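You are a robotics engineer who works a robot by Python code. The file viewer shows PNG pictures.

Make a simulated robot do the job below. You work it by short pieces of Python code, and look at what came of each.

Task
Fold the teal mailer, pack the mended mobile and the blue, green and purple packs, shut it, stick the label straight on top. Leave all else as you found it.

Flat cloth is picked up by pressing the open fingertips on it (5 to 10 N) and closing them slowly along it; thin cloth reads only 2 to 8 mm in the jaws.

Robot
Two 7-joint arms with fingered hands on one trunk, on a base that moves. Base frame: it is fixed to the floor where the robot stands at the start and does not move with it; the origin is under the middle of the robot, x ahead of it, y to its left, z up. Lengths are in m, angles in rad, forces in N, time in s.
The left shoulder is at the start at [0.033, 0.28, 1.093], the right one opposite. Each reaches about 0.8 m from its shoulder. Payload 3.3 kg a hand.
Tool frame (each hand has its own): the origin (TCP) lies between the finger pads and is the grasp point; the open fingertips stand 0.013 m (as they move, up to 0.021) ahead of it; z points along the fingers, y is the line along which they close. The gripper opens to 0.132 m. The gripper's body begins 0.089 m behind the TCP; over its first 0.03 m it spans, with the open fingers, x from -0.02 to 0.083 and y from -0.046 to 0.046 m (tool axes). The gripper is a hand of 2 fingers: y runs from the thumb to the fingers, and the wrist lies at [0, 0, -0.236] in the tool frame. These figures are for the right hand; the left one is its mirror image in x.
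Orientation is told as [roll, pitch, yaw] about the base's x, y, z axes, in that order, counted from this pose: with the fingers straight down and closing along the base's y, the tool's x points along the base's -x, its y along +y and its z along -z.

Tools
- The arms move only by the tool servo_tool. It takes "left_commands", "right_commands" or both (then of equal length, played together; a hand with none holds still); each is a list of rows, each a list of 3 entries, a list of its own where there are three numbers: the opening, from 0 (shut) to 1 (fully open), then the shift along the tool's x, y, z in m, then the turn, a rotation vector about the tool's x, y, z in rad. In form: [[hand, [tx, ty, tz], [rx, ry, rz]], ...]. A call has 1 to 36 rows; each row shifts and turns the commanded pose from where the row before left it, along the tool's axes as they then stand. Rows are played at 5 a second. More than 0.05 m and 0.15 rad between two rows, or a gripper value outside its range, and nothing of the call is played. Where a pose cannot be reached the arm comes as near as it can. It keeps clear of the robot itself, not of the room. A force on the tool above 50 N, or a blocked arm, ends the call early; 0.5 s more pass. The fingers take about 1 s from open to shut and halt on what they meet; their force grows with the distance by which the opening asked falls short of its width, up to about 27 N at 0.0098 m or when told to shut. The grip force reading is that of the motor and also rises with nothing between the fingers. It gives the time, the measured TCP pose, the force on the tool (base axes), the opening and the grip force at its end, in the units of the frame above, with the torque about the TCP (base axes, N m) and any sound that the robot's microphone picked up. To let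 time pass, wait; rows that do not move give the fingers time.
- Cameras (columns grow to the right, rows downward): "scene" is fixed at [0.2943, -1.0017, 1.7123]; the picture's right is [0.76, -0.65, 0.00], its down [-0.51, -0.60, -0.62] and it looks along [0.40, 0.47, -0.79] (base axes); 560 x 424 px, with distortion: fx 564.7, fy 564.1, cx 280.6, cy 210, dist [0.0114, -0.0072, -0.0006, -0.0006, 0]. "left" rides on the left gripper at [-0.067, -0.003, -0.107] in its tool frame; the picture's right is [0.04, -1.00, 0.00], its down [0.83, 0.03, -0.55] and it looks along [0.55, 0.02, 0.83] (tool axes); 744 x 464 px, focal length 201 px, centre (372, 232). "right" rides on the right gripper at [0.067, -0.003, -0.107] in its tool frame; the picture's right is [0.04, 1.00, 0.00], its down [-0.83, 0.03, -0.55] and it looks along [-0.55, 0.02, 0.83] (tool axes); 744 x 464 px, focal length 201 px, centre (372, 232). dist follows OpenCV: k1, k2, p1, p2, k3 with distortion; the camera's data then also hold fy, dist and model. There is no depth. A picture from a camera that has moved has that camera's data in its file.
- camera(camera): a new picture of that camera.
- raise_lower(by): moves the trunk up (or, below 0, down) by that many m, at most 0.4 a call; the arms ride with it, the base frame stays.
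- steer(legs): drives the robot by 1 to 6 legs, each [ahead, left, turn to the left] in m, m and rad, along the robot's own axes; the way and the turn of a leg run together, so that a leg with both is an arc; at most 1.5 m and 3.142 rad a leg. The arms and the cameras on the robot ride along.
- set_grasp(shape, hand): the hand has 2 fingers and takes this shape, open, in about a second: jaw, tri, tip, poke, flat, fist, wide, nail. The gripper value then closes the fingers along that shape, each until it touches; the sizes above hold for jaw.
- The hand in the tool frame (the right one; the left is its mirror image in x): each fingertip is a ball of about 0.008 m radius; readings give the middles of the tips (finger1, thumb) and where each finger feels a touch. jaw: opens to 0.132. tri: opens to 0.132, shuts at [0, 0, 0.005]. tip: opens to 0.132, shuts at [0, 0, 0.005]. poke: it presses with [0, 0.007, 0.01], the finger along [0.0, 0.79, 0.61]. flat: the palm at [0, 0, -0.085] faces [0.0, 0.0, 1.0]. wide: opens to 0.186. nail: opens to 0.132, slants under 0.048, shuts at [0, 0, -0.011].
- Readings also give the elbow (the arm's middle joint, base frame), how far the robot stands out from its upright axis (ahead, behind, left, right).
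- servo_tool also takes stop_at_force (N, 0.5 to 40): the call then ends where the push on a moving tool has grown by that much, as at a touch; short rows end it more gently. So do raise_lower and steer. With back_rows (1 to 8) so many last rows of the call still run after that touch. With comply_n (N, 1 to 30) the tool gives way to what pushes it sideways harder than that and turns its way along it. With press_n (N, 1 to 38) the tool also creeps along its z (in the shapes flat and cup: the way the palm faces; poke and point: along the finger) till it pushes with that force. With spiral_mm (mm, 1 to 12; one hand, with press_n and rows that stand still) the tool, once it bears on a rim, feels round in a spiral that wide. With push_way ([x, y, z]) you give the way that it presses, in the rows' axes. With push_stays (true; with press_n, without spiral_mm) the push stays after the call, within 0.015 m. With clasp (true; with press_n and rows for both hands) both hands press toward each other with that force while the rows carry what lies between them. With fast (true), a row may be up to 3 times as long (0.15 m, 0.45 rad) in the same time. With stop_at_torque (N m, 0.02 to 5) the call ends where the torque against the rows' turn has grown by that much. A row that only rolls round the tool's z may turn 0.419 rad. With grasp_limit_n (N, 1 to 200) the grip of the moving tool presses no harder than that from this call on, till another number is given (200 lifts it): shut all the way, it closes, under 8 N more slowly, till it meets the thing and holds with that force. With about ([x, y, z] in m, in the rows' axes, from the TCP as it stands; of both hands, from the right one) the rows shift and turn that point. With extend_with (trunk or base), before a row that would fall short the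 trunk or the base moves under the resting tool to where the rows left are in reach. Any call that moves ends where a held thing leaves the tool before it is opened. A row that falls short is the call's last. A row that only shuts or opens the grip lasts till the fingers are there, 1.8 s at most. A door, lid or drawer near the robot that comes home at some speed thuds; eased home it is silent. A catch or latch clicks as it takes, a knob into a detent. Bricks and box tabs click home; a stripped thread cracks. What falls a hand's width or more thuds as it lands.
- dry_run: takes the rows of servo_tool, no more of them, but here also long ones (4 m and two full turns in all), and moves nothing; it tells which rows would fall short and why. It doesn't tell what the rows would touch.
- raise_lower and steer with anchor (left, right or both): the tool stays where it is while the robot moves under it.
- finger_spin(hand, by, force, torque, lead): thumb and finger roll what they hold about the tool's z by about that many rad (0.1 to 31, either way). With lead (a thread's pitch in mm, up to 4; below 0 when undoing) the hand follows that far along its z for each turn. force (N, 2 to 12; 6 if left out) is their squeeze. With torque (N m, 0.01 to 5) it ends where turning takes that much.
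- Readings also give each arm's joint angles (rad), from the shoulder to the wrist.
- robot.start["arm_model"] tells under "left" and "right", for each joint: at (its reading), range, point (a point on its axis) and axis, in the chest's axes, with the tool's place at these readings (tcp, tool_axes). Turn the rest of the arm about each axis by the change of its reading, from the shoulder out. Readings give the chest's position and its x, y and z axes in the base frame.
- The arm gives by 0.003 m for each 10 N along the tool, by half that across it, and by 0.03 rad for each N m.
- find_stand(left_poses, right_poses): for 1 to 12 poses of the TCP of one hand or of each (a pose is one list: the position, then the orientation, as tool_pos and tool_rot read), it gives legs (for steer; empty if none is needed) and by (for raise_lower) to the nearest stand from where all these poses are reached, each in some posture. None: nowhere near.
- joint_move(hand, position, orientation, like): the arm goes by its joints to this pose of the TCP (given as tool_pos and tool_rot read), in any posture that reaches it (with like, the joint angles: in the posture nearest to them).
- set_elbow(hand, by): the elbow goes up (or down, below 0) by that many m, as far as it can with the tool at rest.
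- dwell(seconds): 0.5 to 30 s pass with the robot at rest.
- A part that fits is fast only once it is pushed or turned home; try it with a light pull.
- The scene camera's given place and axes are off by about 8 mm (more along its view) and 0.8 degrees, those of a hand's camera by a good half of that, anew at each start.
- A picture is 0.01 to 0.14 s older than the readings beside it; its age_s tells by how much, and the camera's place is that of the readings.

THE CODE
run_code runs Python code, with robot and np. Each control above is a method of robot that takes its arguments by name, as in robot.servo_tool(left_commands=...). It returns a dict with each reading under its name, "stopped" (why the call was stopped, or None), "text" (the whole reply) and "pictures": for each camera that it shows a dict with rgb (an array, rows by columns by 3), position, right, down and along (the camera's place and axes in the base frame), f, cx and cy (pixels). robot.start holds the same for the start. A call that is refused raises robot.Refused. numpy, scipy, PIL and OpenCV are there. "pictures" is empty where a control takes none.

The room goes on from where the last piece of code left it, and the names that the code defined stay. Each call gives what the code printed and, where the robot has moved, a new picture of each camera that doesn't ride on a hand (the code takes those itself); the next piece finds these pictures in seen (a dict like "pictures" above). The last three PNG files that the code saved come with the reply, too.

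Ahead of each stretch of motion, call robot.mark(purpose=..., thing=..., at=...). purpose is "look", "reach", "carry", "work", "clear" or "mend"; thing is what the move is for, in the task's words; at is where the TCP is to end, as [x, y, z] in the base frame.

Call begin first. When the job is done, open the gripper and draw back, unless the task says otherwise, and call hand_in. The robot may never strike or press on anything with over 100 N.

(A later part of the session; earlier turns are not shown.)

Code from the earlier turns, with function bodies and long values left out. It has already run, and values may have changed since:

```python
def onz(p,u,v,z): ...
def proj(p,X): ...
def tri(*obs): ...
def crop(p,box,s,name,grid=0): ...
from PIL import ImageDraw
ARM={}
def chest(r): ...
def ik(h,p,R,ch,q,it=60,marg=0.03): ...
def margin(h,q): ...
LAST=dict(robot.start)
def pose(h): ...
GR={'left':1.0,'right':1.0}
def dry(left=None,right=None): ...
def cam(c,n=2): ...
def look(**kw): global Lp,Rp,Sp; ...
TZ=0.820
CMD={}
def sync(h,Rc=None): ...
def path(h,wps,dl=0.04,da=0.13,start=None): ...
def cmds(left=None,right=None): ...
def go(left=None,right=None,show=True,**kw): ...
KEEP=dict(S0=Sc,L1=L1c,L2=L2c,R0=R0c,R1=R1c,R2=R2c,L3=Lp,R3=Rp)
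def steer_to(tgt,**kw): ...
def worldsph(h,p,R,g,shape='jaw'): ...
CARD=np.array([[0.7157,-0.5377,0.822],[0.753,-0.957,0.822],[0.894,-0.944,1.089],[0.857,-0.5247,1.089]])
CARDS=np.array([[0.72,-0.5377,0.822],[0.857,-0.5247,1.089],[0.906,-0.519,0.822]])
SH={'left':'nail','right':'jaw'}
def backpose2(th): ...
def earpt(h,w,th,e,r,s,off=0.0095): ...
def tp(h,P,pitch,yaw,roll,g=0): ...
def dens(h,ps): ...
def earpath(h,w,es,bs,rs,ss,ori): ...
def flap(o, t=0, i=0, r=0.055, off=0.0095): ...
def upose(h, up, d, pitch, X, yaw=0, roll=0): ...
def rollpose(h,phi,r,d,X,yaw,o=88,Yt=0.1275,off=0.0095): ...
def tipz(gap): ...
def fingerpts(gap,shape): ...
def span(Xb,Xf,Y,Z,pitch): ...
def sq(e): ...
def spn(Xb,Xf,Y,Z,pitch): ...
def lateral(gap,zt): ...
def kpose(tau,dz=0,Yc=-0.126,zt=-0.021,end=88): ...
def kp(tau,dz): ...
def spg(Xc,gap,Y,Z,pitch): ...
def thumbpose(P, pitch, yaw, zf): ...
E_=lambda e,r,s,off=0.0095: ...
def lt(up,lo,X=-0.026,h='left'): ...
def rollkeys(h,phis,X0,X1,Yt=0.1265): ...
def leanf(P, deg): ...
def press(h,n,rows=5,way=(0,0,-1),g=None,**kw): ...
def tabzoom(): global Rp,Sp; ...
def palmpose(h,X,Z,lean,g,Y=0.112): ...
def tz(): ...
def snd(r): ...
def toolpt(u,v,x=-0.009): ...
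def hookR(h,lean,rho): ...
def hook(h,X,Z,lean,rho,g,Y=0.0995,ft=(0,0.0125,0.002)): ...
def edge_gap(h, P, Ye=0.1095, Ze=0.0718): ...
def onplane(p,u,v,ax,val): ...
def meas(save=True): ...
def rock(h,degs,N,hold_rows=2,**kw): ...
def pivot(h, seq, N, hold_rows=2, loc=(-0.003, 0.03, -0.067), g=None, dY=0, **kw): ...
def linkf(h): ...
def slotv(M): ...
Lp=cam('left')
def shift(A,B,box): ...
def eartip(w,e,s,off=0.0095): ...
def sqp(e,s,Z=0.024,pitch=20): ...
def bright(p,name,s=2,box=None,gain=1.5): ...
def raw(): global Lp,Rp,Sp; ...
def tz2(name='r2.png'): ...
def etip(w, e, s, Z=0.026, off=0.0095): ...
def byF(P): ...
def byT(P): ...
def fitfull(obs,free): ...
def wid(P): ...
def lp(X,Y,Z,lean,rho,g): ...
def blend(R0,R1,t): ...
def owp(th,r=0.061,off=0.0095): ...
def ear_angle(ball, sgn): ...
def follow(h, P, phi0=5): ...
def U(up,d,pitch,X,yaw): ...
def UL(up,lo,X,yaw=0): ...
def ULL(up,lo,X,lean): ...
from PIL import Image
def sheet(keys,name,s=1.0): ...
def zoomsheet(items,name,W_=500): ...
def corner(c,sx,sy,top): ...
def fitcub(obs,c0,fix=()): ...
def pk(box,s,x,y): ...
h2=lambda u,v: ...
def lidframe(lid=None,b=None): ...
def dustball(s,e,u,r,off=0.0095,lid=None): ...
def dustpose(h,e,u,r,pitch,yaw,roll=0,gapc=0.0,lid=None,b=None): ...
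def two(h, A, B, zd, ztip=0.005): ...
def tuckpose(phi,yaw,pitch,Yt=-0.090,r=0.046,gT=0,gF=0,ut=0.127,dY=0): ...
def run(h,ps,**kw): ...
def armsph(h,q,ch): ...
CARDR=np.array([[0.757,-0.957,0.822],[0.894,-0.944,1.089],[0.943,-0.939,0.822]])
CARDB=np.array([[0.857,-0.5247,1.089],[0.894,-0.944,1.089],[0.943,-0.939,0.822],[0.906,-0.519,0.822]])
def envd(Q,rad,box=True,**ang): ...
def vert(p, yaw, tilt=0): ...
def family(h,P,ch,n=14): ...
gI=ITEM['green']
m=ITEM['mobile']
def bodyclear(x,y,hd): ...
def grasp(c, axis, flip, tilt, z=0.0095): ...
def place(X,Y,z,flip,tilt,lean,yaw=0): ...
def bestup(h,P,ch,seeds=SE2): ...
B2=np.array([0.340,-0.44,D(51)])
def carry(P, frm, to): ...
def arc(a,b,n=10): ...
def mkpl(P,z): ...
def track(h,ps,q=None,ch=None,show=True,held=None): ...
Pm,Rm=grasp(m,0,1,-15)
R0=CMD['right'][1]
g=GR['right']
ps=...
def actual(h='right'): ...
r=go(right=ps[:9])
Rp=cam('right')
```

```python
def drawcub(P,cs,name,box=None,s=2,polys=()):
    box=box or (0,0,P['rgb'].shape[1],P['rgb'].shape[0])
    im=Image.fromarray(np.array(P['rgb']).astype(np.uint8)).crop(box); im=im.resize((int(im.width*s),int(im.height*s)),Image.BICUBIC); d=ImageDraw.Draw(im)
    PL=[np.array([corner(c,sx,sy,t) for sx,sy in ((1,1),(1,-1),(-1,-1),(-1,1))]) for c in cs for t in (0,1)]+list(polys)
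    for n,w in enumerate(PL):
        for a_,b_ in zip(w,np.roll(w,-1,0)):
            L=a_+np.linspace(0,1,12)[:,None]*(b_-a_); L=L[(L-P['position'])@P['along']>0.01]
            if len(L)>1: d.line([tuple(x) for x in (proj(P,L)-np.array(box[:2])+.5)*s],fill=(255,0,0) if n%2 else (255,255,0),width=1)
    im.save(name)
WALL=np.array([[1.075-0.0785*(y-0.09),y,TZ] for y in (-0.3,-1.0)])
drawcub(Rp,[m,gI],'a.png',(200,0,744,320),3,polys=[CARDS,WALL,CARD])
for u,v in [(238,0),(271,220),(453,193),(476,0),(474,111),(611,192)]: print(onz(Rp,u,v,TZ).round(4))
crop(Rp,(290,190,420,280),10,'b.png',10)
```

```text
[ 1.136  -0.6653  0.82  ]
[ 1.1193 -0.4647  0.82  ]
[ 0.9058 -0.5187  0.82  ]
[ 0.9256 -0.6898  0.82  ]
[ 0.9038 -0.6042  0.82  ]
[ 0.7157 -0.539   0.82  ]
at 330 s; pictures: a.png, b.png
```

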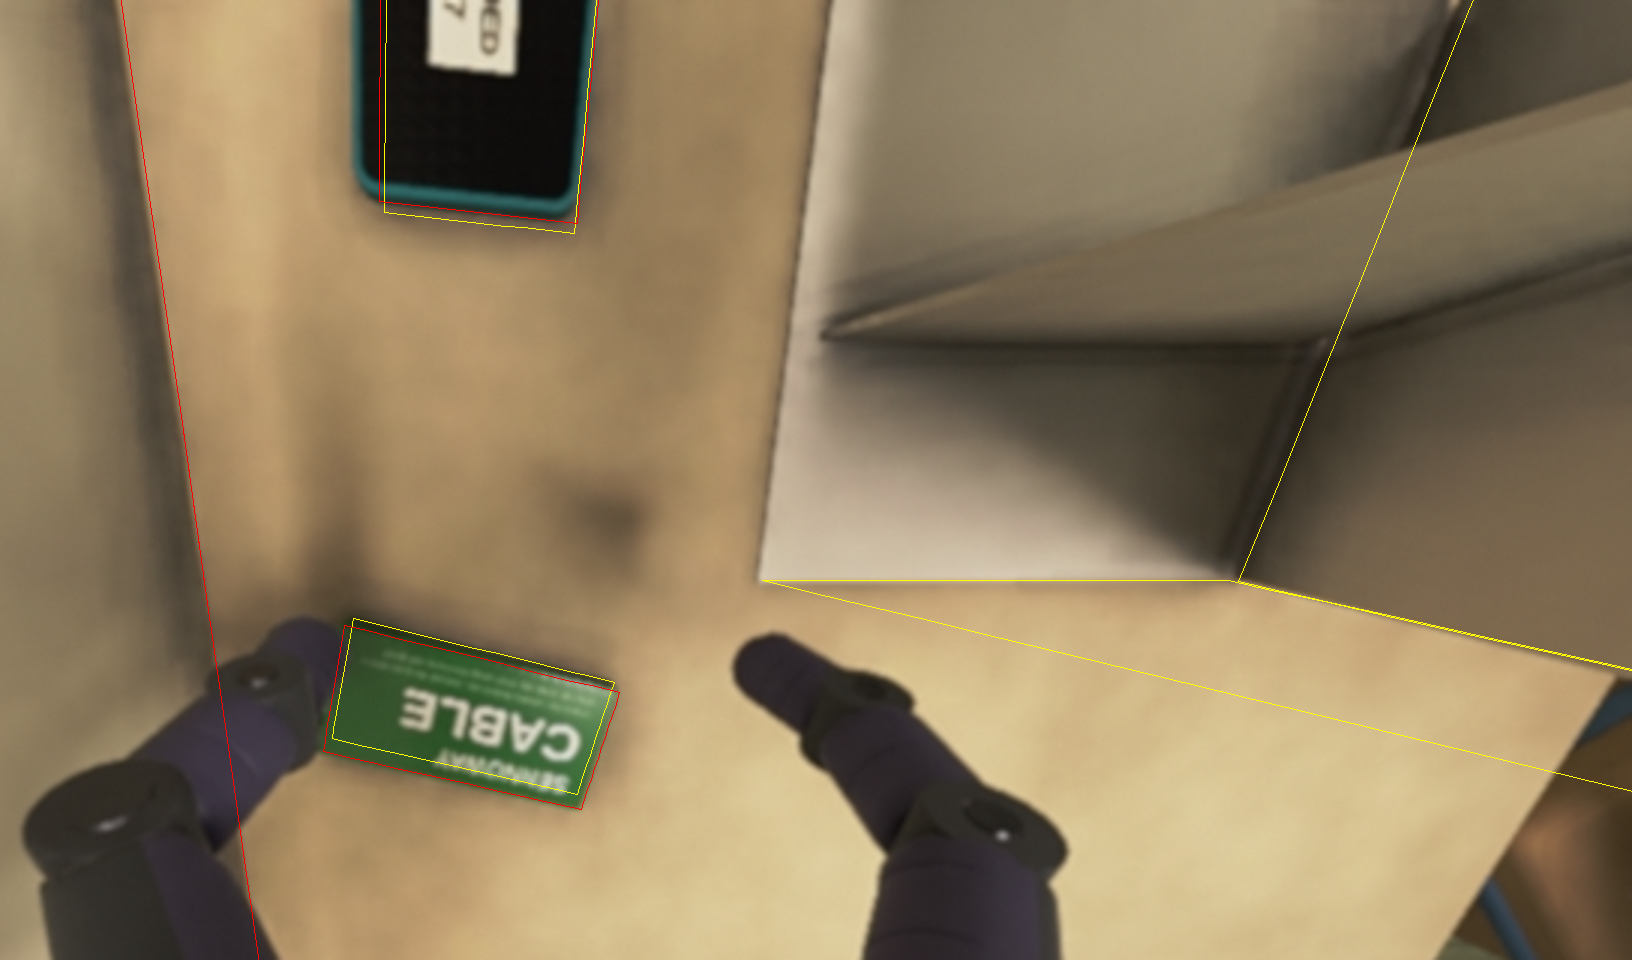

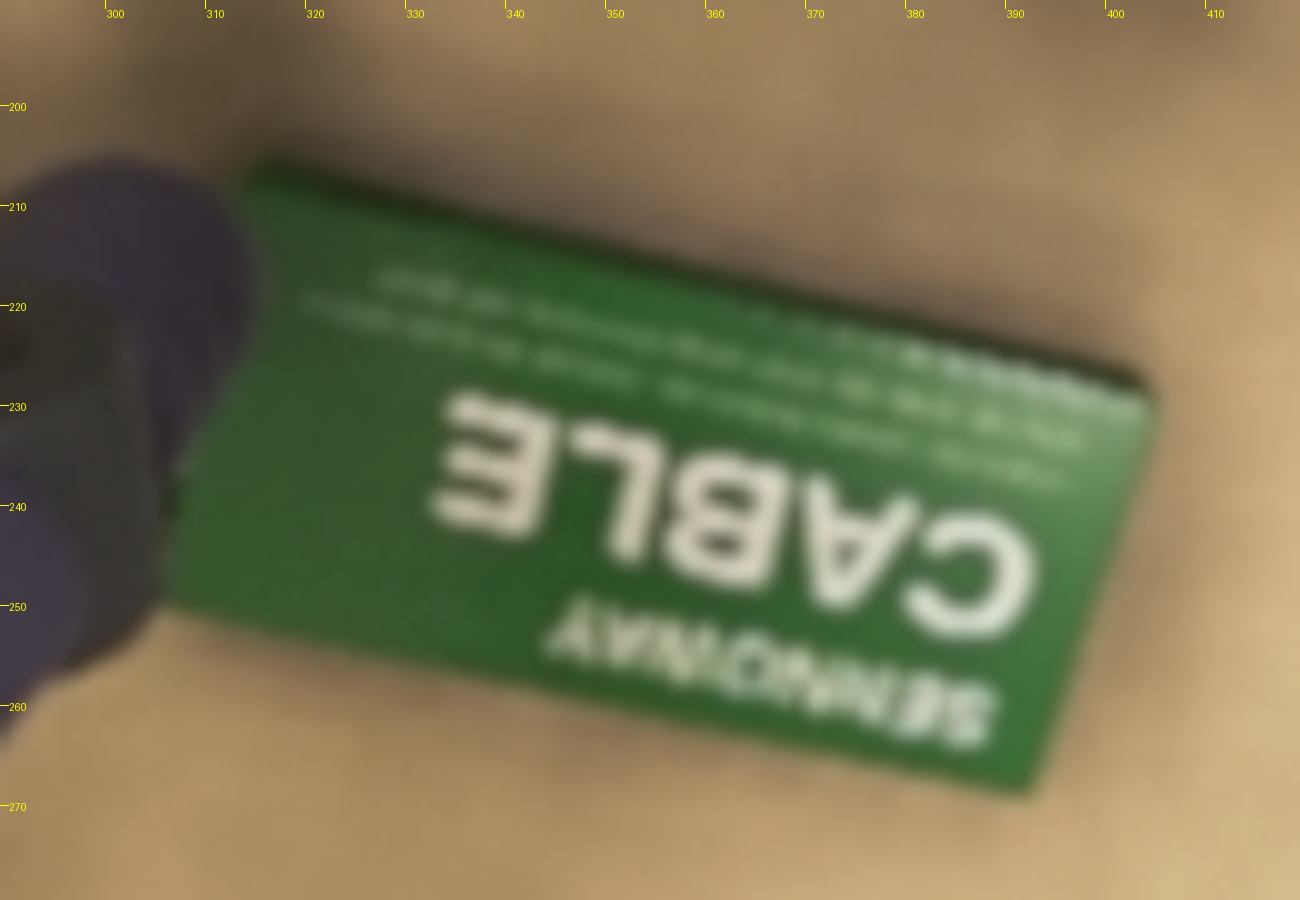

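```python
m=np.array(m,float); m[0]=1.031; m[3]=0.071
g=0.090/0.186
ps=path('right',[((1.011,-0.535,0.928),Rm,g),((1.023,-0.635,0.892),Rm,g)])
qs=track('right',ps); r=go(right=ps); actual()
Rp=cam('right'); KEEP['R9']=Rp; bright(Rp,'r.png'); drawcub(Rp,[m,gI],'a.png',(250,0,500,200),6)
```

```text
0 [ 1.011 -0.535  0.928] e0.000 el [ 0.85 -0.58  1.27] m0.03 arm {'wall': 0.05} hand {'card': 0.059, 'wall': 0.039}
1 [ 1.015 -0.568  0.916] e0.000 el [ 0.85 -0.61  1.26] m0.03 arm {'wall': 0.047} hand {'card': 0.058, 'wall': 0.038}
2 [ 1.019 -0.602  0.904] e0.000 el [ 0.85 -0.63  1.25] m0.03 arm {'card': 0.077, 'wall': 0.045} hand {'card': 0.057, 'wall': 0.037}
3 [ 1.023 -0.635  0.892] e0.000 el [ 0.85 -0.65  1.24] m0.03 arm {'card': 0.067, 'wall': 0.042} hand {'card': 0.056, 'wall': 0.035, 'table': 0.059}
t 331.3 stopped: None
  right [1.0247, -0.6361, 0.8918] [0.006, 0.258, 1.597] F [0.5, -0.3, -0.8] gap 0.0877 g 0.0 q [ 2.16  1.15 -2.58  1.17 -1.4   0.22 -0.78]
  > right joints allow a turn about the tool's z of: [3.665, -2.094]
  err right [ 0.0017 -0.0011 -0.0002] 0.009 tips [array([ 0.4617, -0.4452,  0.0648]), array([ 0.5674, -0.4263,  0.0643])]
elbow [0.8492, -0.6602, 1.2431] arm {'card': 0.072, 'wall': 0.044, 'table': 0.199, 'box': 0.323} hand {'card': 0.057, 'wall': 0.033, 'table': 0.059, 'box': 0.448} chest [0.3412, -0.4343, 1.1929]
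at 331 s; pictures: scene, r.png, a.png
```

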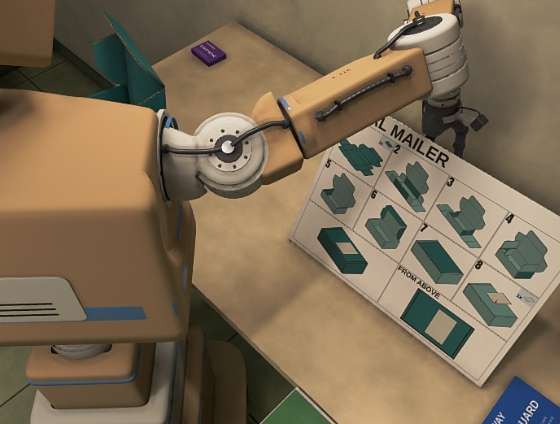

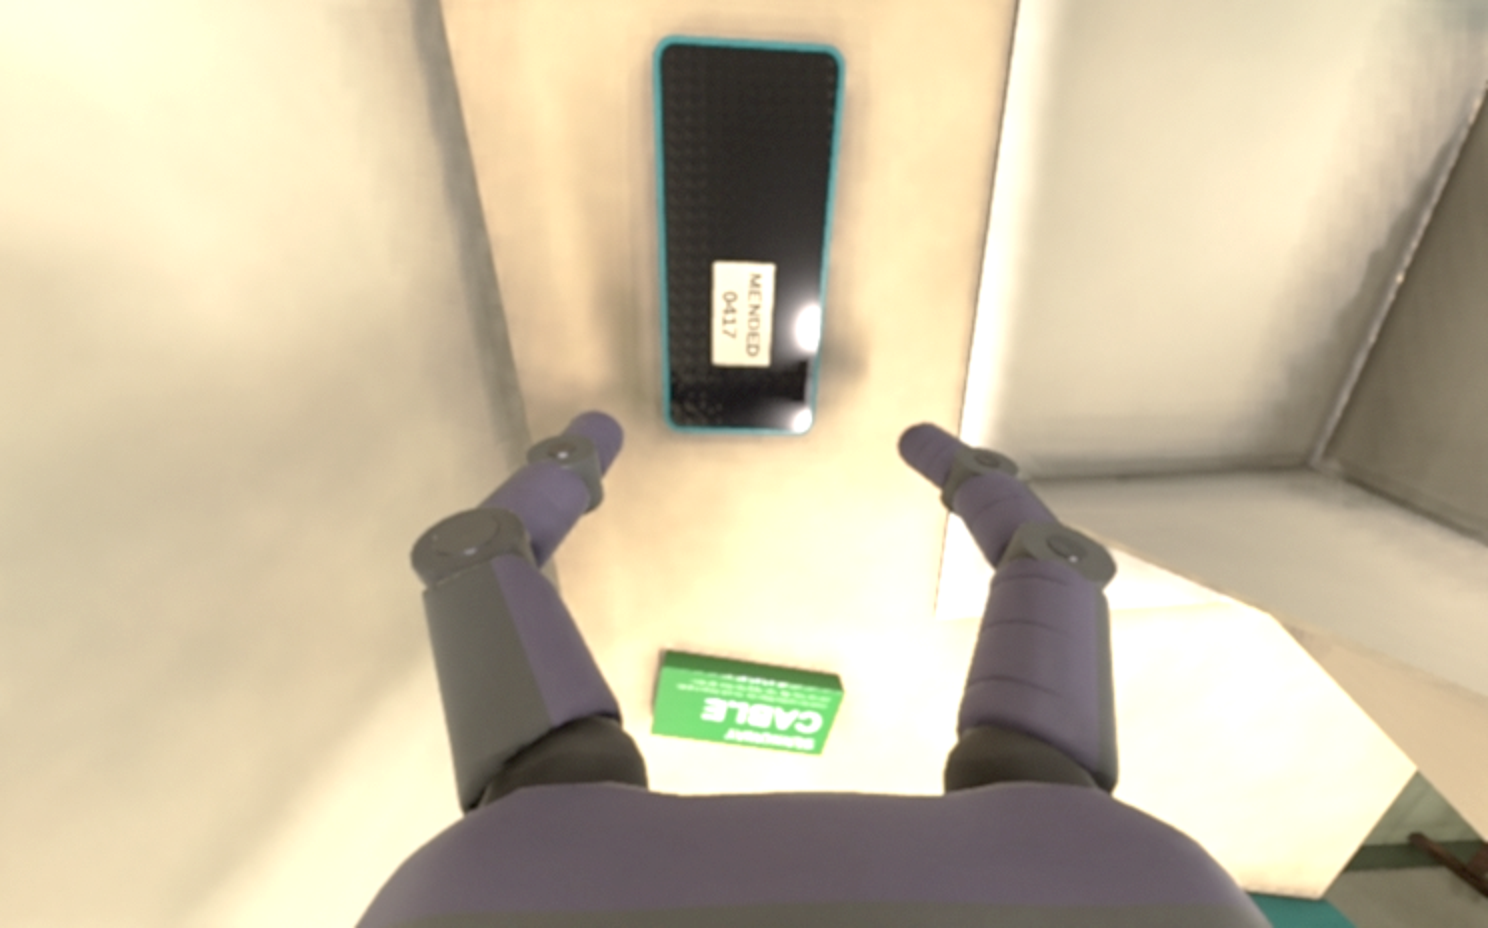

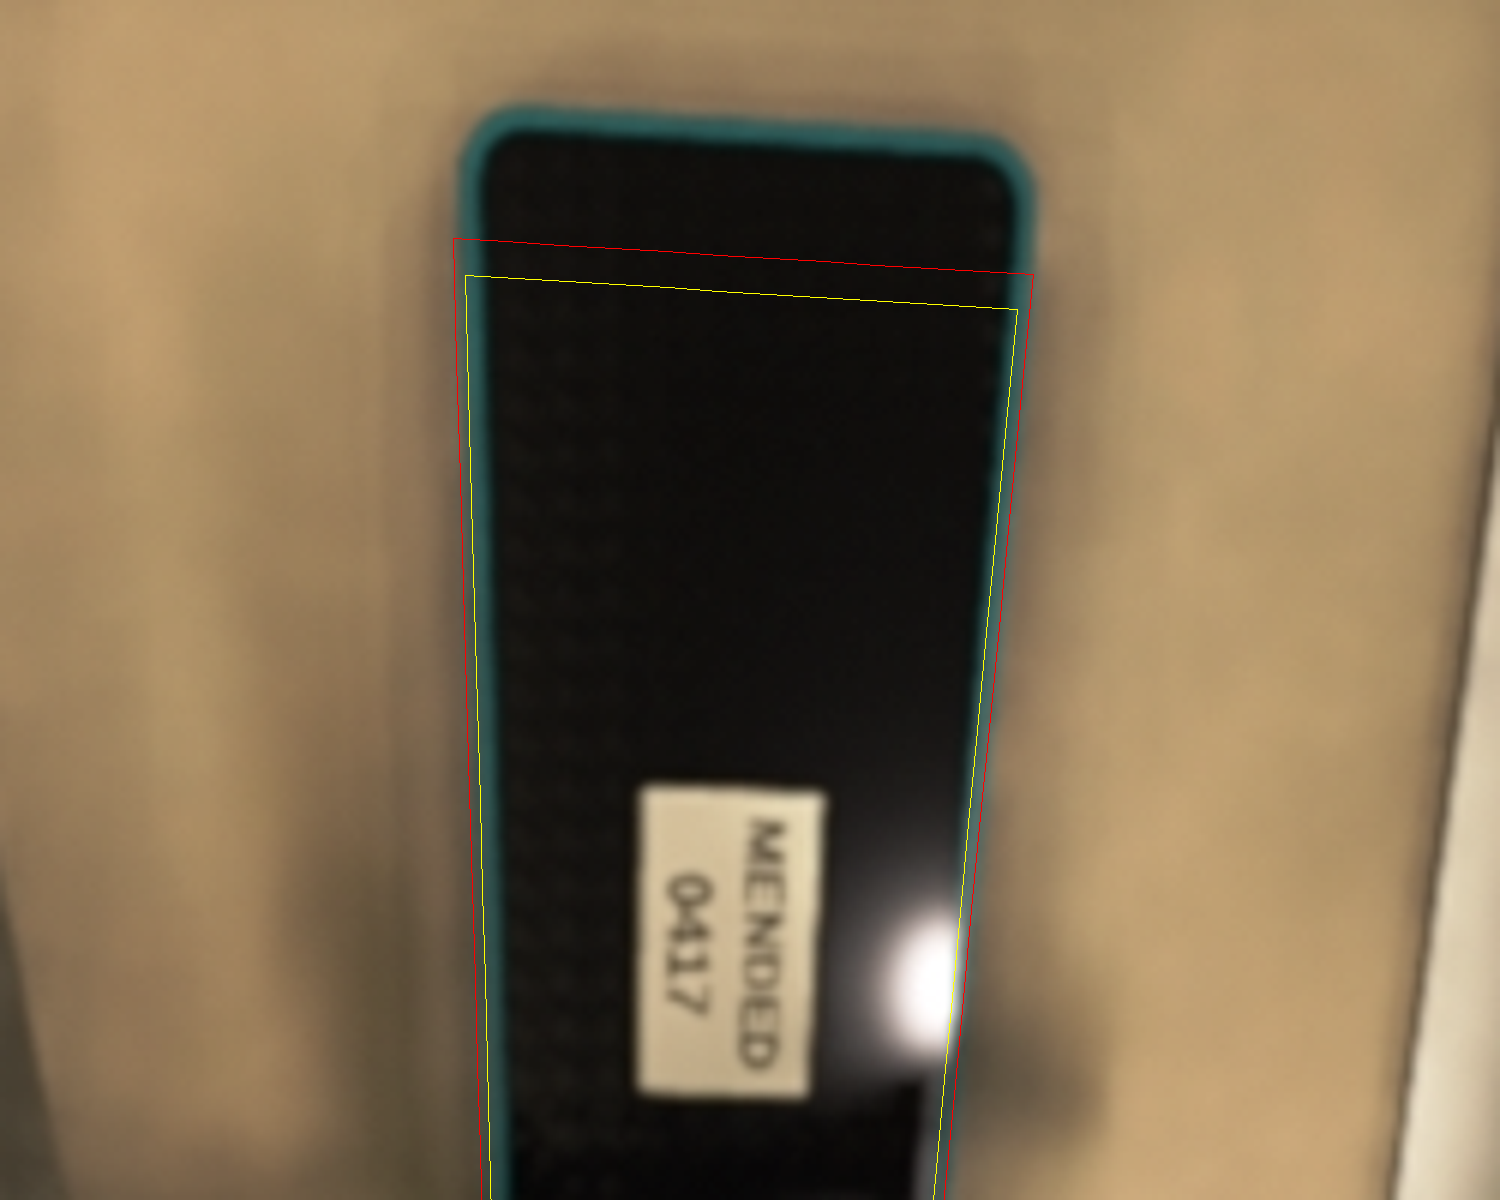

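```python
zoomsheet([('R9',(320,180,420,230)),('R9',(320,315,430,385)),('R8',(305,30,405,80))],'a.png',600)
R8,R9=KEEP['R8'],KEEP['R9']
for nm,P,u,v in [('sticker',None,0,0)]:
    print(tri((R9,356.2,182.5),(R8,342.2,21.5)), tri((R9,384.3,183),(R8,371.5,24.5)))
for u,v in [(326.3,40),(331.5,190),(420,45),(407.8,190),(372,18.5),(372,216)]: print(onz(R9,u,v,TZ+0.009).round(4))
```

```text
(array([ 1.0421, -0.6557,  0.8309]), [0.0004, 0.0004]) (array([ 1.0169, -0.6567,  0.8306]), [0.0, 0.0])
[ 1.0667 -0.7551  0.829 ]
[ 1.0638 -0.6477  0.829 ]
[ 0.9983 -0.7569  0.829 ]
[ 0.9949 -0.6515  0.829 ]
[ 1.0344 -0.7694  0.829 ]
[ 1.0259 -0.6255  0.829 ]
at 331 s; pictures: a.png
```

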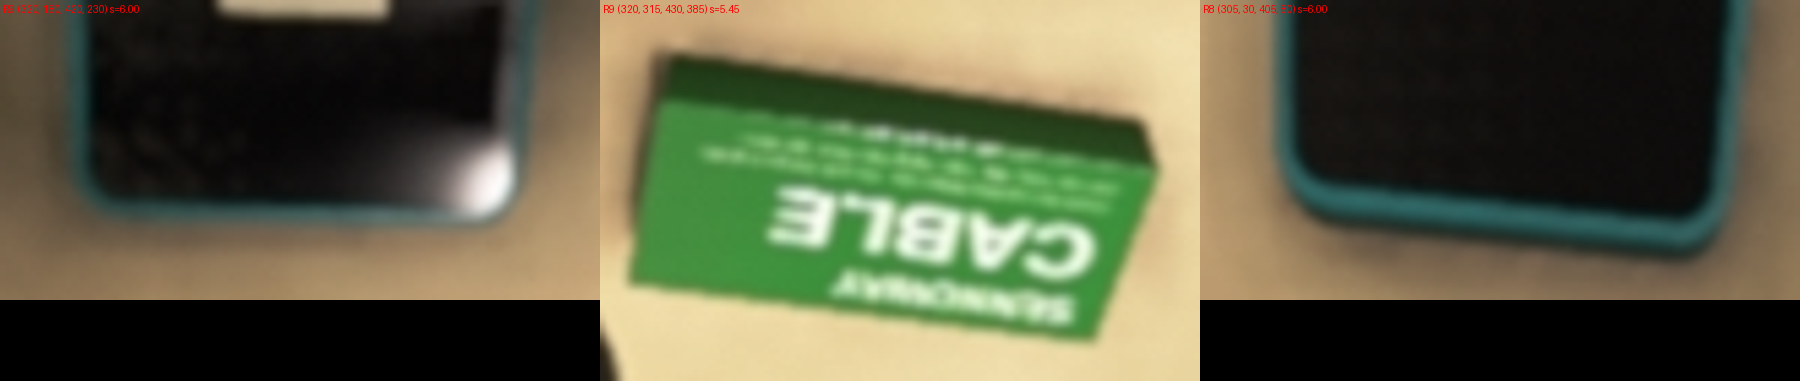

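```python
bx=(320,315,430,385); s=600/110
obs=[('R8',(1,-1,1),313.5,208.5),('R8',(-1,-1,1),405,230.5),('R8',(-1,1,1),392.5,269),('R8',(1,1,1),305,250),('R8',(1,-1,0),316,204.5),('R8',(-1,-1,0),403,226.5)]
obs+=[('R9',k,*pk(bx,s,x-600,y)) for k,x,y in [((1,-1,1),660,100),((-1,-1,1),1159,169),((-1,1,1),1096,341),((1,1,1),627,284),((1,-1,0),668,54),((-1,-1,0),1141,120)]]
gI=fitcub(obs,gI)
m=np.array([1.0308,-0.6975,0.029,0.0685,0.144,0.0095])
Pm,Rm=grasp(m,0,1,-15,z=0.0095); g=0.086/0.186
off=pose('right')[0]-CMD['right'][0]; print(off)
ps=path('right',[(Pm+[-0.002,0.025,0.036],Rm,g),(Pm+[-0.0012,0.004,0.016],Rm,g),(Pm+[-0.0012,0,0.005],Rm,g)])
qs=track('right',ps+[(Pm,Rm,g)]); dry(right=ps)
```

```text
[ 1.0157 -0.4536 -0.1479  0.1087  0.0529  0.0145] res [-0.6, -0.2, 0.3, -0.0, 0.2, 0.1, 1.0, 0.2, 0.1, 1.1, 0.2, 0.2, -0.3, 0.1, -0.3, 0.4, -0.6, -0.1, -0.3, -0.5, 0.3, -1.2, 0.0, -0.6]
[ 0.0017 -0.0011 -0.0002]
0 [ 1.026 -0.653  0.881] e0.000 el [ 0.85 -0.66  1.23] m0.03 arm {'card': 0.061, 'wall': 0.041} hand {'card': 0.055, 'wall': 0.034, 'table': 0.048}
1 [ 1.029 -0.671  0.87 ] e0.000 el [ 0.85 -0.67  1.23] m0.03 arm {'card': 0.055, 'wall': 0.039} hand {'card': 0.054, 'wall': 0.033, 'table': 0.037}
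2 [ 1.03  -0.692  0.85 ] e0.000 el [ 0.85 -0.68  1.21] m0.03 arm {'card': 0.046, 'wall': 0.04} hand {'card': 0.05, 'wall': 0.034, 'table': 0.017}
3 [ 1.03  -0.696  0.839] e0.000 el [ 0.85 -0.68  1.21] m0.03 arm {'card': 0.043, 'wall': 0.04} hand {'card': 0.047, 'wall': 0.034, 'table': 0.006}
4 [ 1.031 -0.696  0.834] e0.000 el [ 0.85 -0.68  1.21] m0.03 arm {'card': 0.041, 'wall': 0.039} hand {'card': 0.047, 'wall': 0.033, 'table': 0.001}
DRY 4 every row is in reach
right fingertips at the last pose, as now bent (base frame): [[0.977, -0.698, 0.834], [1.084, -0.695, 0.834]]
at 331 s; pictures: scene
```

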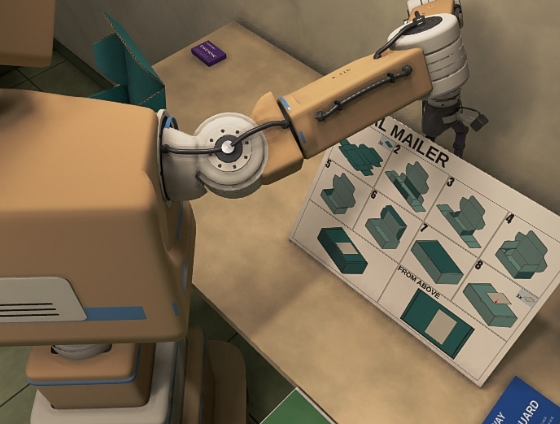

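```python
robot.mark(purpose='reach',thing='mended mobile',at=[round(float(v),3) for v in Pm])
ps=path('right',[(Pm+[-0.003,0.025,0.036],Rm,g),(Pm+[-0.0025,0.004,0.016],Rm,g),(Pm+[-0.0025,0.001,0.005],Rm,g)])
r=go(right=ps); actual()
r=go(right=path('right',[(Pm+[-0.0025,0.001,-0.004],Rm,g,3)]),stop_at_force=2.0); actual()
print([np.round(pose('right')[0]+pose('right')[1]@np.array(t),4) for t in LAST['right_fingertips']])
Rp=cam('right'); drawcub(Rp,[m],'r.png')
```

```text
t 332.7 stopped: None
  right [1.0282, -0.6931, 0.8421] [0.013, 0.261, 1.604] F [0.7, 0.0, 10.3] gap 0.0854 g 0.1 q [ 1.96  1.27 -2.46  1.04 -1.31  0.15 -0.94]
  > right_touch: [[-0.0047, 0.0536, 0.0129], -]
  > right joints allow a turn about the tool's z of: [4.014, -2.094]
  err right [-0.0001  0.0021  0.0028] 0.013 tips [array([ 0.4769, -0.5008,  0.0163]), array([ 0.5766, -0.4814,  0.014 ])]
elbow [0.8449, -0.6829, 1.204] arm {'card': 0.038, 'wall': 0.041, 'table': 0.149, 'box': 0.32} hand {'card': 0.047, 'wall': 0.034, 'table': 0.009, 'box': 0.485} chest [0.3403, -0.4325, 1.1884]
t 333.6 stopped: stopped in row 2 (right hand): the force on the tool changed by as much as was asked; the commanded pose now lies on the row's line, as far along as the tool got
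  right [1.0292, -0.6935, 0.8439] [0.015, 0.261, 1.603] F [1.4, 1.0, 5.2] gap 0.0895 g 0.0 q [ 1.97  1.27 -2.45  1.04 -1.32  0.15 -0.95]
  > right_touch: [[-0.0052, 0.0551, 0.0149], -]
  > right joints allow a turn about the tool's z of: [4.014, -2.094]
  > stopped in row 2 (right hand): the force on the tool changed by as much as was asked; the commanded pose now lies on the row's line, as far along as the tool got
  err right [0.0009 0.0017 0.0136] 0.015 tips [array([ 0.4759, -0.5012,  0.0167]), array([ 0.5782, -0.4818,  0.0162])]
elbow [0.8449, -0.6829, 1.204] arm {'card': 0.038, 'wall': 0.041, 'table': 0.15, 'box': 0.321} hand {'card': 0.049, 'wall': 0.033, 'table': 0.01, 'box': 0.486} chest [0.3402, -0.433, 1.1881]
[array([ 0.977 , -0.6961,  0.8388]), array([ 1.081 , -0.6932,  0.8383])]
at 334 s; pictures: scene, r.png
```

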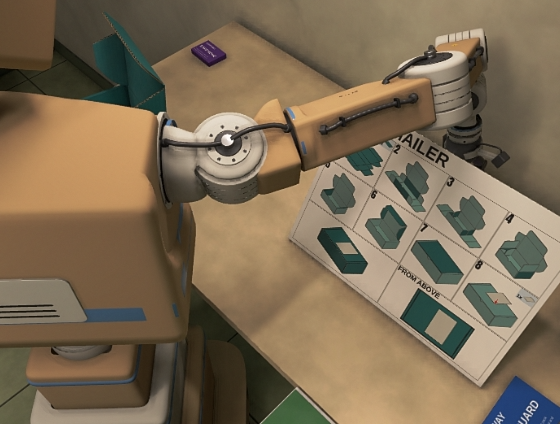

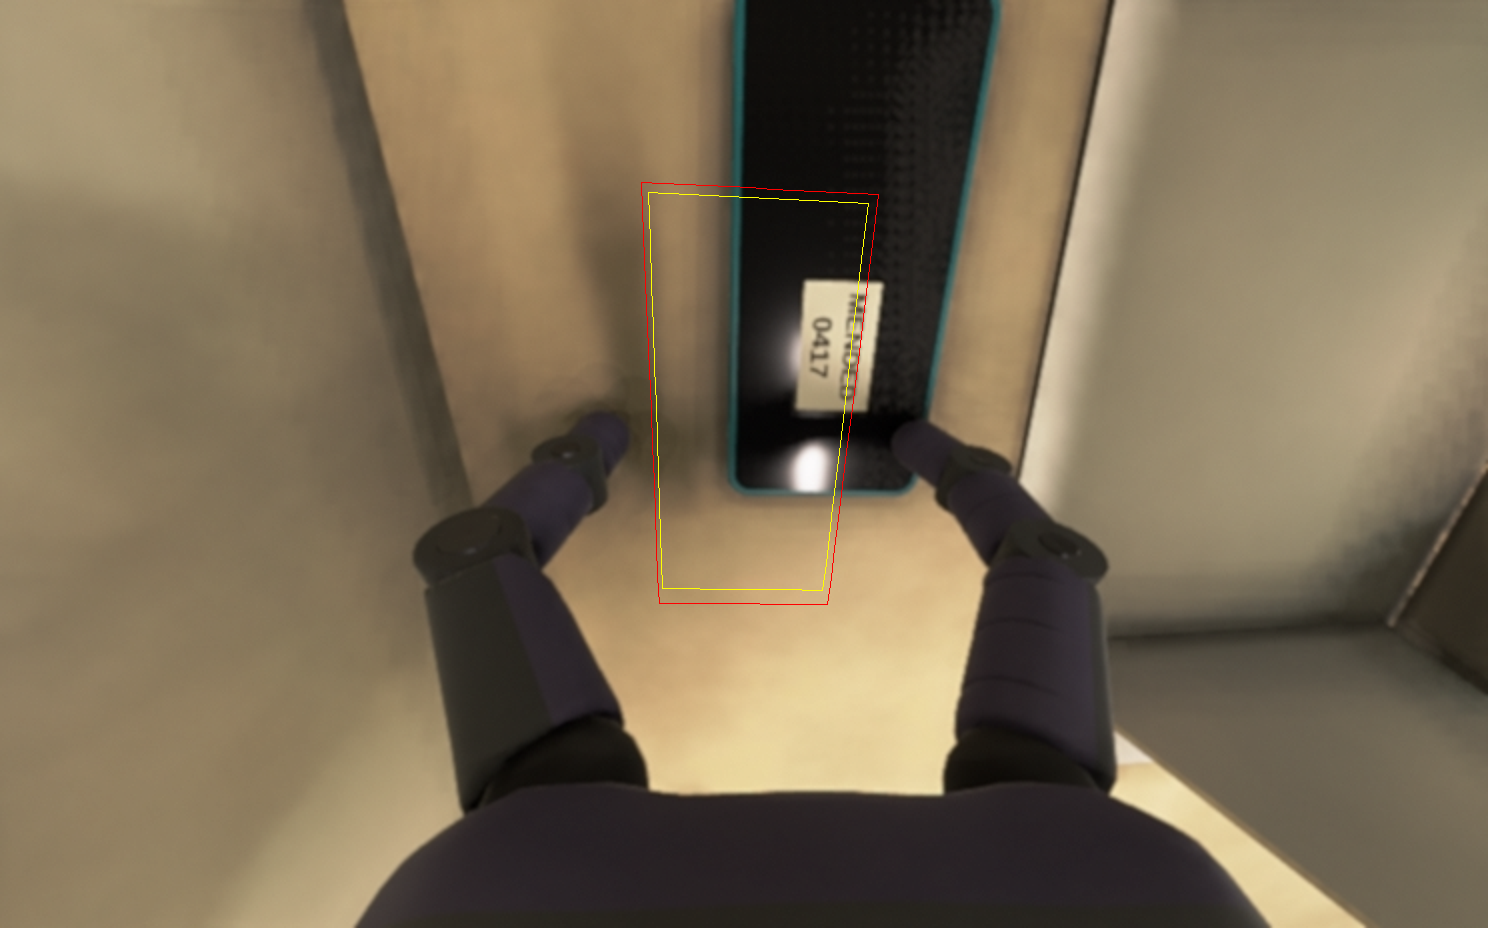

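```python
KEEP['R10']=Rp; R10=Rp
print('cam',R10['position'],R9['position'],R8['position'])
for nm,P,pts in [('R10',R10,[(171,0),(232,240),(557,0),(510,235),(555,320),(695,312),(575,380)]),('R9',R9,[(220,0),(266,210),(509,0),(478,215),(467,309),(657,233)])]:
    print(nm,[onz(P,u,v,TZ).round(4).tolist() for u,v in pts])
print([onz(R10,u,v,TZ+0.0095).round(4).tolist() for u,v in [(366,30),(364,225),(497,20),(461,220),(410,246),(397,204),(433.5,205),(402,139.5),(441,140.5)]])
print([onz(R9,u,v,TZ+0.0095).round(4).tolist() for u,v in [(356.2,182.5),(384.3,183),(356.5,130.5),(387,131.5)]])
print(r['text'])
drawcub(R10,[m,gI],'a.png',None,2,polys=[CARDS,WALL,CARD])
Sp=cam('scene'); a=np.array(Sp['rgb']).astype(float); b=np.array(KEEP['S0']['rgb']).astype(float)
Image.fromarray(np.uint8(np.clip(128+(a-b),0,255))).resize((1120,848)).save('b.png')
```

```text
cam [ 1.0395 -0.7317  0.965 ] [ 1.0331 -0.6738  1.0134] [ 1.0097 -0.5427  1.0574]
R10 [[1.1471, -0.8065, 0.82], [1.1371, -0.6697, 0.82], [0.9375, -0.8239, 0.82], [0.9233, -0.6851, 0.82], [0.8555, -0.6042, 0.82], [0.7219, -0.6183, 0.82], [0.8032, -0.5257, 0.82]]
R9 [[1.1436, -0.7766, 0.82], [1.1285, -0.6237, 0.82], [0.9347, -0.7917, 0.82], [0.9195, -0.6298, 0.82], [0.9057, -0.5149, 0.82], [0.7233, -0.6205, 0.82]]
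[[1.0427, -0.7976, 0.8295], [1.0382, -0.6899, 0.8295], [0.9737, -0.8074, 0.8295], [0.9698, -0.6974, 0.8295], [1.0036, -0.6756, 0.8295], [1.0165, -0.7061, 0.8295], [0.9912, -0.7069, 0.8295], [1.0176, -0.7464, 0.8295], [0.9932, -0.7475, 0.8295]]
[[1.0418, -0.6556, 0.8295], [1.0168, -0.6566, 0.8295], [1.0429, -0.6973, 0.8295], [1.0178, -0.6981, 0.8295]]
t: 333.6
left_tool_pos: [0.3651, -0.0527, 0.9542]
left_tool_rot: [0.14, 0.032, -2.177]
left_force: [0.2, 0.7, 0.8]
left_torque: [0.01, -0.02, 0.01]
left_finger_gap: 0.0036
left_grasp_force: 0.1
left_shape: jaw
left_fingertips: [[-0.0003, 0.0096, 0.0046], [0.0, -0.012, 0.0046]]
left_joint angles: [2.065, 0.712, -1.861, 2.255, -1.225, 0.244, 1.621]
left_elbow: [0.1351, 0.0309, 1.2871]
right_tool_pos: [1.0292, -0.6935, 0.8439]
right_tool_rot: [0.015, 0.261, 1.603]
right_force: [1.4, 1.0, 5.2]
right_torque: [0.0, 0.31, -0.03]
right_finger_gap: 0.0895
right_grasp_force: 0.0
right_shape: wide
right_fingertips: [[-0.0004, 0.0522, 0.006], [-0.0001, -0.0519, 0.005]]
right_touch: [[-0.0052, 0.0551, 0.0149], -]
right_joint angles: [1.967, 1.272, -2.454, 1.042, -1.325, 0.15, -0.949]
right_elbow: [0.8449, -0.6829, 1.204]
right joints allow a turn about the tool's z of: [4.014, -2.094]
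trunk travel left (down, up): [-0.47, 0.291]
robot x, y, heading: [0.3364, -0.4429, 0.902]
stands out: [0.351, 0.308, 0.516, 0.759]
chest position: [0.3402, -0.433, 1.1881]
chest axes: [[0.6227, 0.7819, -0.0302], [-0.7822, 0.623, 0.0009], [0.0195, 0.023, 0.9995]]
stopped in row 2 (right hand): the force on the tool changed by as much as was asked; the commanded pose now lies on the row's line, as far along as the tool got
at 334 s; pictures: a.png, b.png
```

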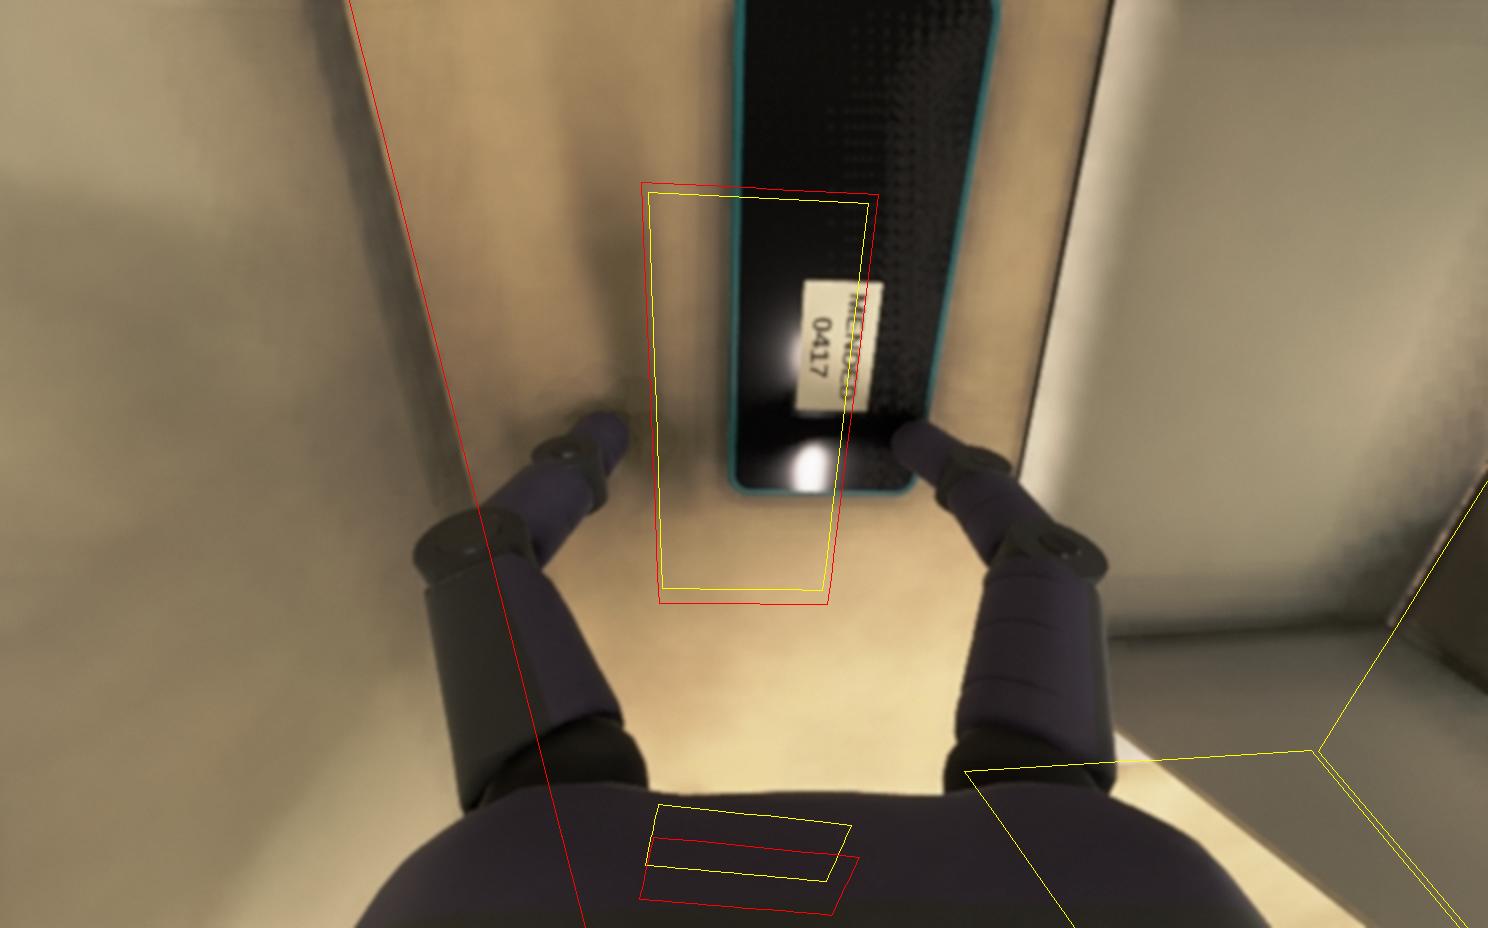

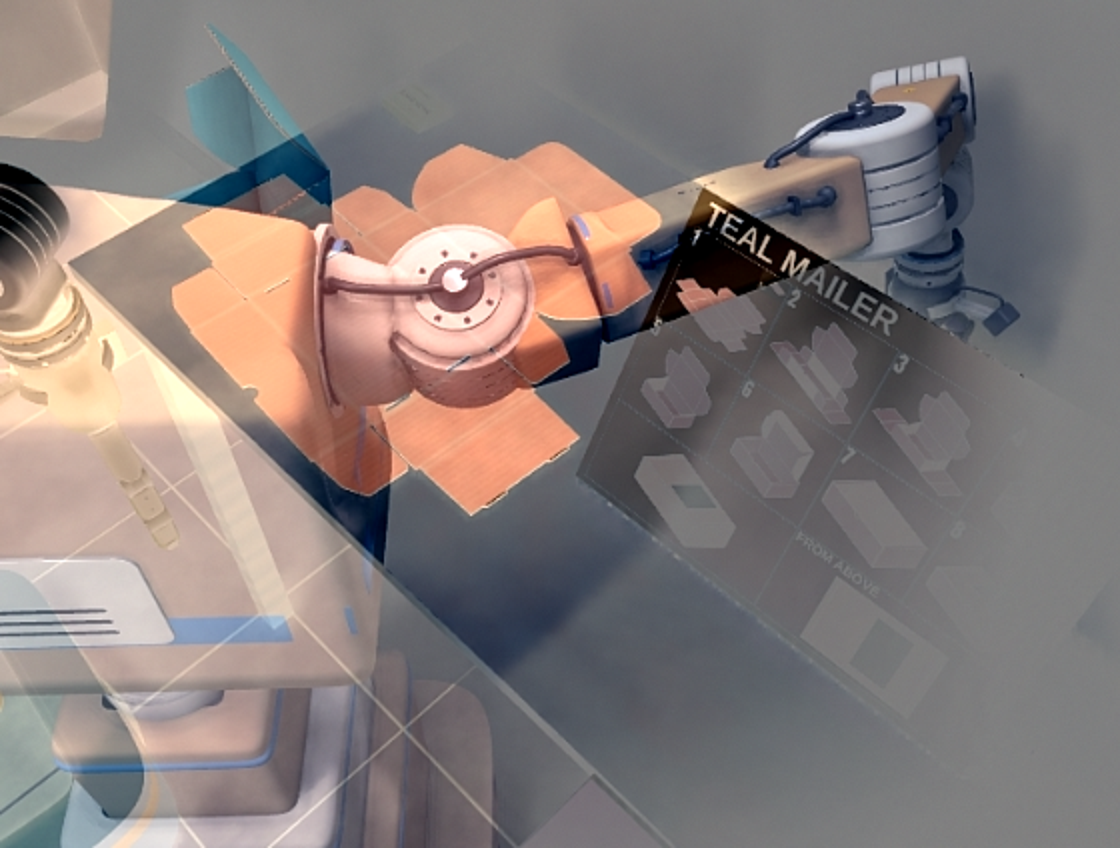

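```python
m=np.array([1.006,-0.7476,0.038,0.0685,0.144,0.0095])
print(sync('right',Rm),CMD['right'][0])
g=0.086/0.186
for tilt in (-15,-22,-28):
  for dy in (0,0.01):
    Pm2,Rm2=grasp(m,0,1,tilt,z=0.0095); Pm2=Pm2+[0,dy,0]
    p0=CMD['right'][0]
    ps=path('right',[(p0+[0,0,0.012],Rm,g),(Pm2+[-0.001,0.003,0.018],Rm2,g),(Pm2,Rm2,g)])
    print(tilt,dy); qs=track('right',ps[-1:]); print(np.round(qs[-1],2)); 
    r=robot.dry_run(**cmds(right=ps)[1]); print(r['text'][:200])
print(ARM['right']['lim'].T)
```

```text
[-0.0001 -0.0013 -0.002 ] [ 1.0291 -0.6948  0.8419]
-15 0
0 [ 1.006 -0.746  0.834] e0.000 el [ 0.82 -0.73  1.19] m0.09 arm {'card': 0.03, 'wall': 0.067} hand {'card': 0.019, 'table': 0.001}
[ 2.1   1.48 -2.47  1.14 -1.36 -0.02 -1.05]
every row is in reach
right fingertips at the last pose, as now bent (base frame): [[0.954, -0.75, 0.828], [1.058, -0.745, 0.829]]
-15 0.01
0 [ 1.006 -0.736  0.834] e0.000 el [ 0.83 -0.73  1.19] m0.10 arm {'card': 0.031, 'wall': 0.066} hand {'card': 0.02, 'table': 0.001}
[ 2.08  1.46 -2.47  1.15 -1.35 -0.01 -1.01]
every row is in reach
right fingertips at the last pose, as now bent (base frame): [[0.954, -0.74, 0.828], [1.058, -0.735, 0.829]]
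-22 0
0 [ 1.006 -0.746  0.834] e0.000 el [ 0.84 -0.71  1.2 ] m0.07 arm {'card': 0.031, 'wall': 0.066} hand {'card': 0.019, 'table': 0.001}
[ 2.01  1.38 -2.49  1.17 -1.35 -0.04 -0.92]
every row is in reach
right fingertips at the last pose, as now bent (base frame): [[0.954, -0.75, 0.828], [1.058, -0.745, 0.829]]
-22 0.01
0 [ 1.006 -0.736  0.834] e0.000 el [ 0.84 -0.7   1.2 ] m0.08 arm {'card': 0.033, 'wall': 0.065} hand {'card': 0.019, 'table': 0.001}
[ 1.99  1.36 -2.49  1.18 -1.35 -0.02 -0.89]
every row is in reach
right fingertips at the last pose, as now bent (base frame): [[0.954, -0.74, 0.828], [1.058, -0.735, 0.829]]
-28 0
0 [ 1.006 -0.745  0.834] e0.000 el [ 0.85 -0.69  1.2 ] m0.06 arm {'card': 0.03, 'wall': 0.063} hand {'card': 0.018, 'table': 0.001}
[ 1.91  1.29 -2.51  1.17 -1.35 -0.04 -0.83]
every row is in reach
right fingertips at the last pose, as now bent (base frame): [[0.954, -0.75, 0.828], [1.058, -0.745, 0.829]]
-28 0.01
0 [ 1.006 -0.735  0.834] e0.000 el [ 0.85 -0.68  1.2 ] m0.07 arm {'card': 0.031, 'wall': 0.062} hand {'card': 0.019, 'table': 0.001}
[ 1.9   1.26 -2.5   1.17 -1.35 -0.03 -0.8 ]
every row is in reach
right fingertips at the last pose, as now bent (base frame): [[0.954, -0.74, 0.828], [1.058, -0.735, 0.829]]
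[[-1.1519 -0.4014 -2.5656  0.0349 -1.4661 -2.0071 -3.002 ]
 [ 2.9671  2.5656  2.5656  2.5133  1.4661  2.0071  3.002 ]]
at 334 s; pictures: scene
```

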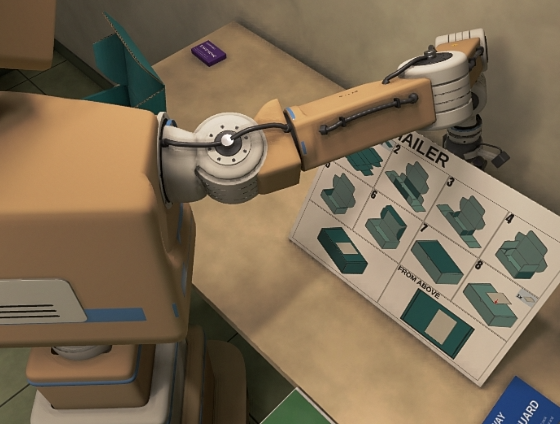

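```python
Pm,Rm=grasp(m,0,1,-15,z=0.0095); Pm=Pm+[0,0.004,0]
robot.mark(purpose='mend',thing='mended mobile',at=[round(float(v),3) for v in Pm])
p0=CMD['right'][0]
ps=path('right',[(p0+[-0.001,-0.002,0.012],Rm,g,1),(p0+[-0.010,-0.02,0.016],Rm,g,1),(Pm+[-0.001,0.008,0.020],Rm,g,1),(Pm+[-0.001,0.001,0.016],Rm,g,1)])
r=go(right=ps); actual()
Rp=cam('right'); drawcub(Rp,[m],'r.png')
```

```text
t 334.9 stopped: None
  right [1.0038, -0.7405, 0.8509] [0.002, 0.26, 1.609] F [-0.5, -0.5, -0.4] gap 0.0855 g 0.0 q [ 2.19  1.52 -2.41  1.18 -1.48 -0.1  -1.05]
  > right joints allow a turn about the tool's z of: [4.014, -1.92]
  err right [-0.0012  0.0008  0.0006] 0.003 tips [array([ 0.4595, -0.5523,  0.024 ]), array([ 0.5594, -0.5321,  0.0244])]
elbow [0.8228, -0.7421, 1.1909] arm {'card': 0.036, 'wall': 0.071, 'table': 0.156, 'box': 0.321} hand {'card': 0.02, 'wall': 0.063, 'table': 0.018, 'box': 0.504} chest [0.3407, -0.4335, 1.1881]
at 335 s; pictures: scene, r.png
```

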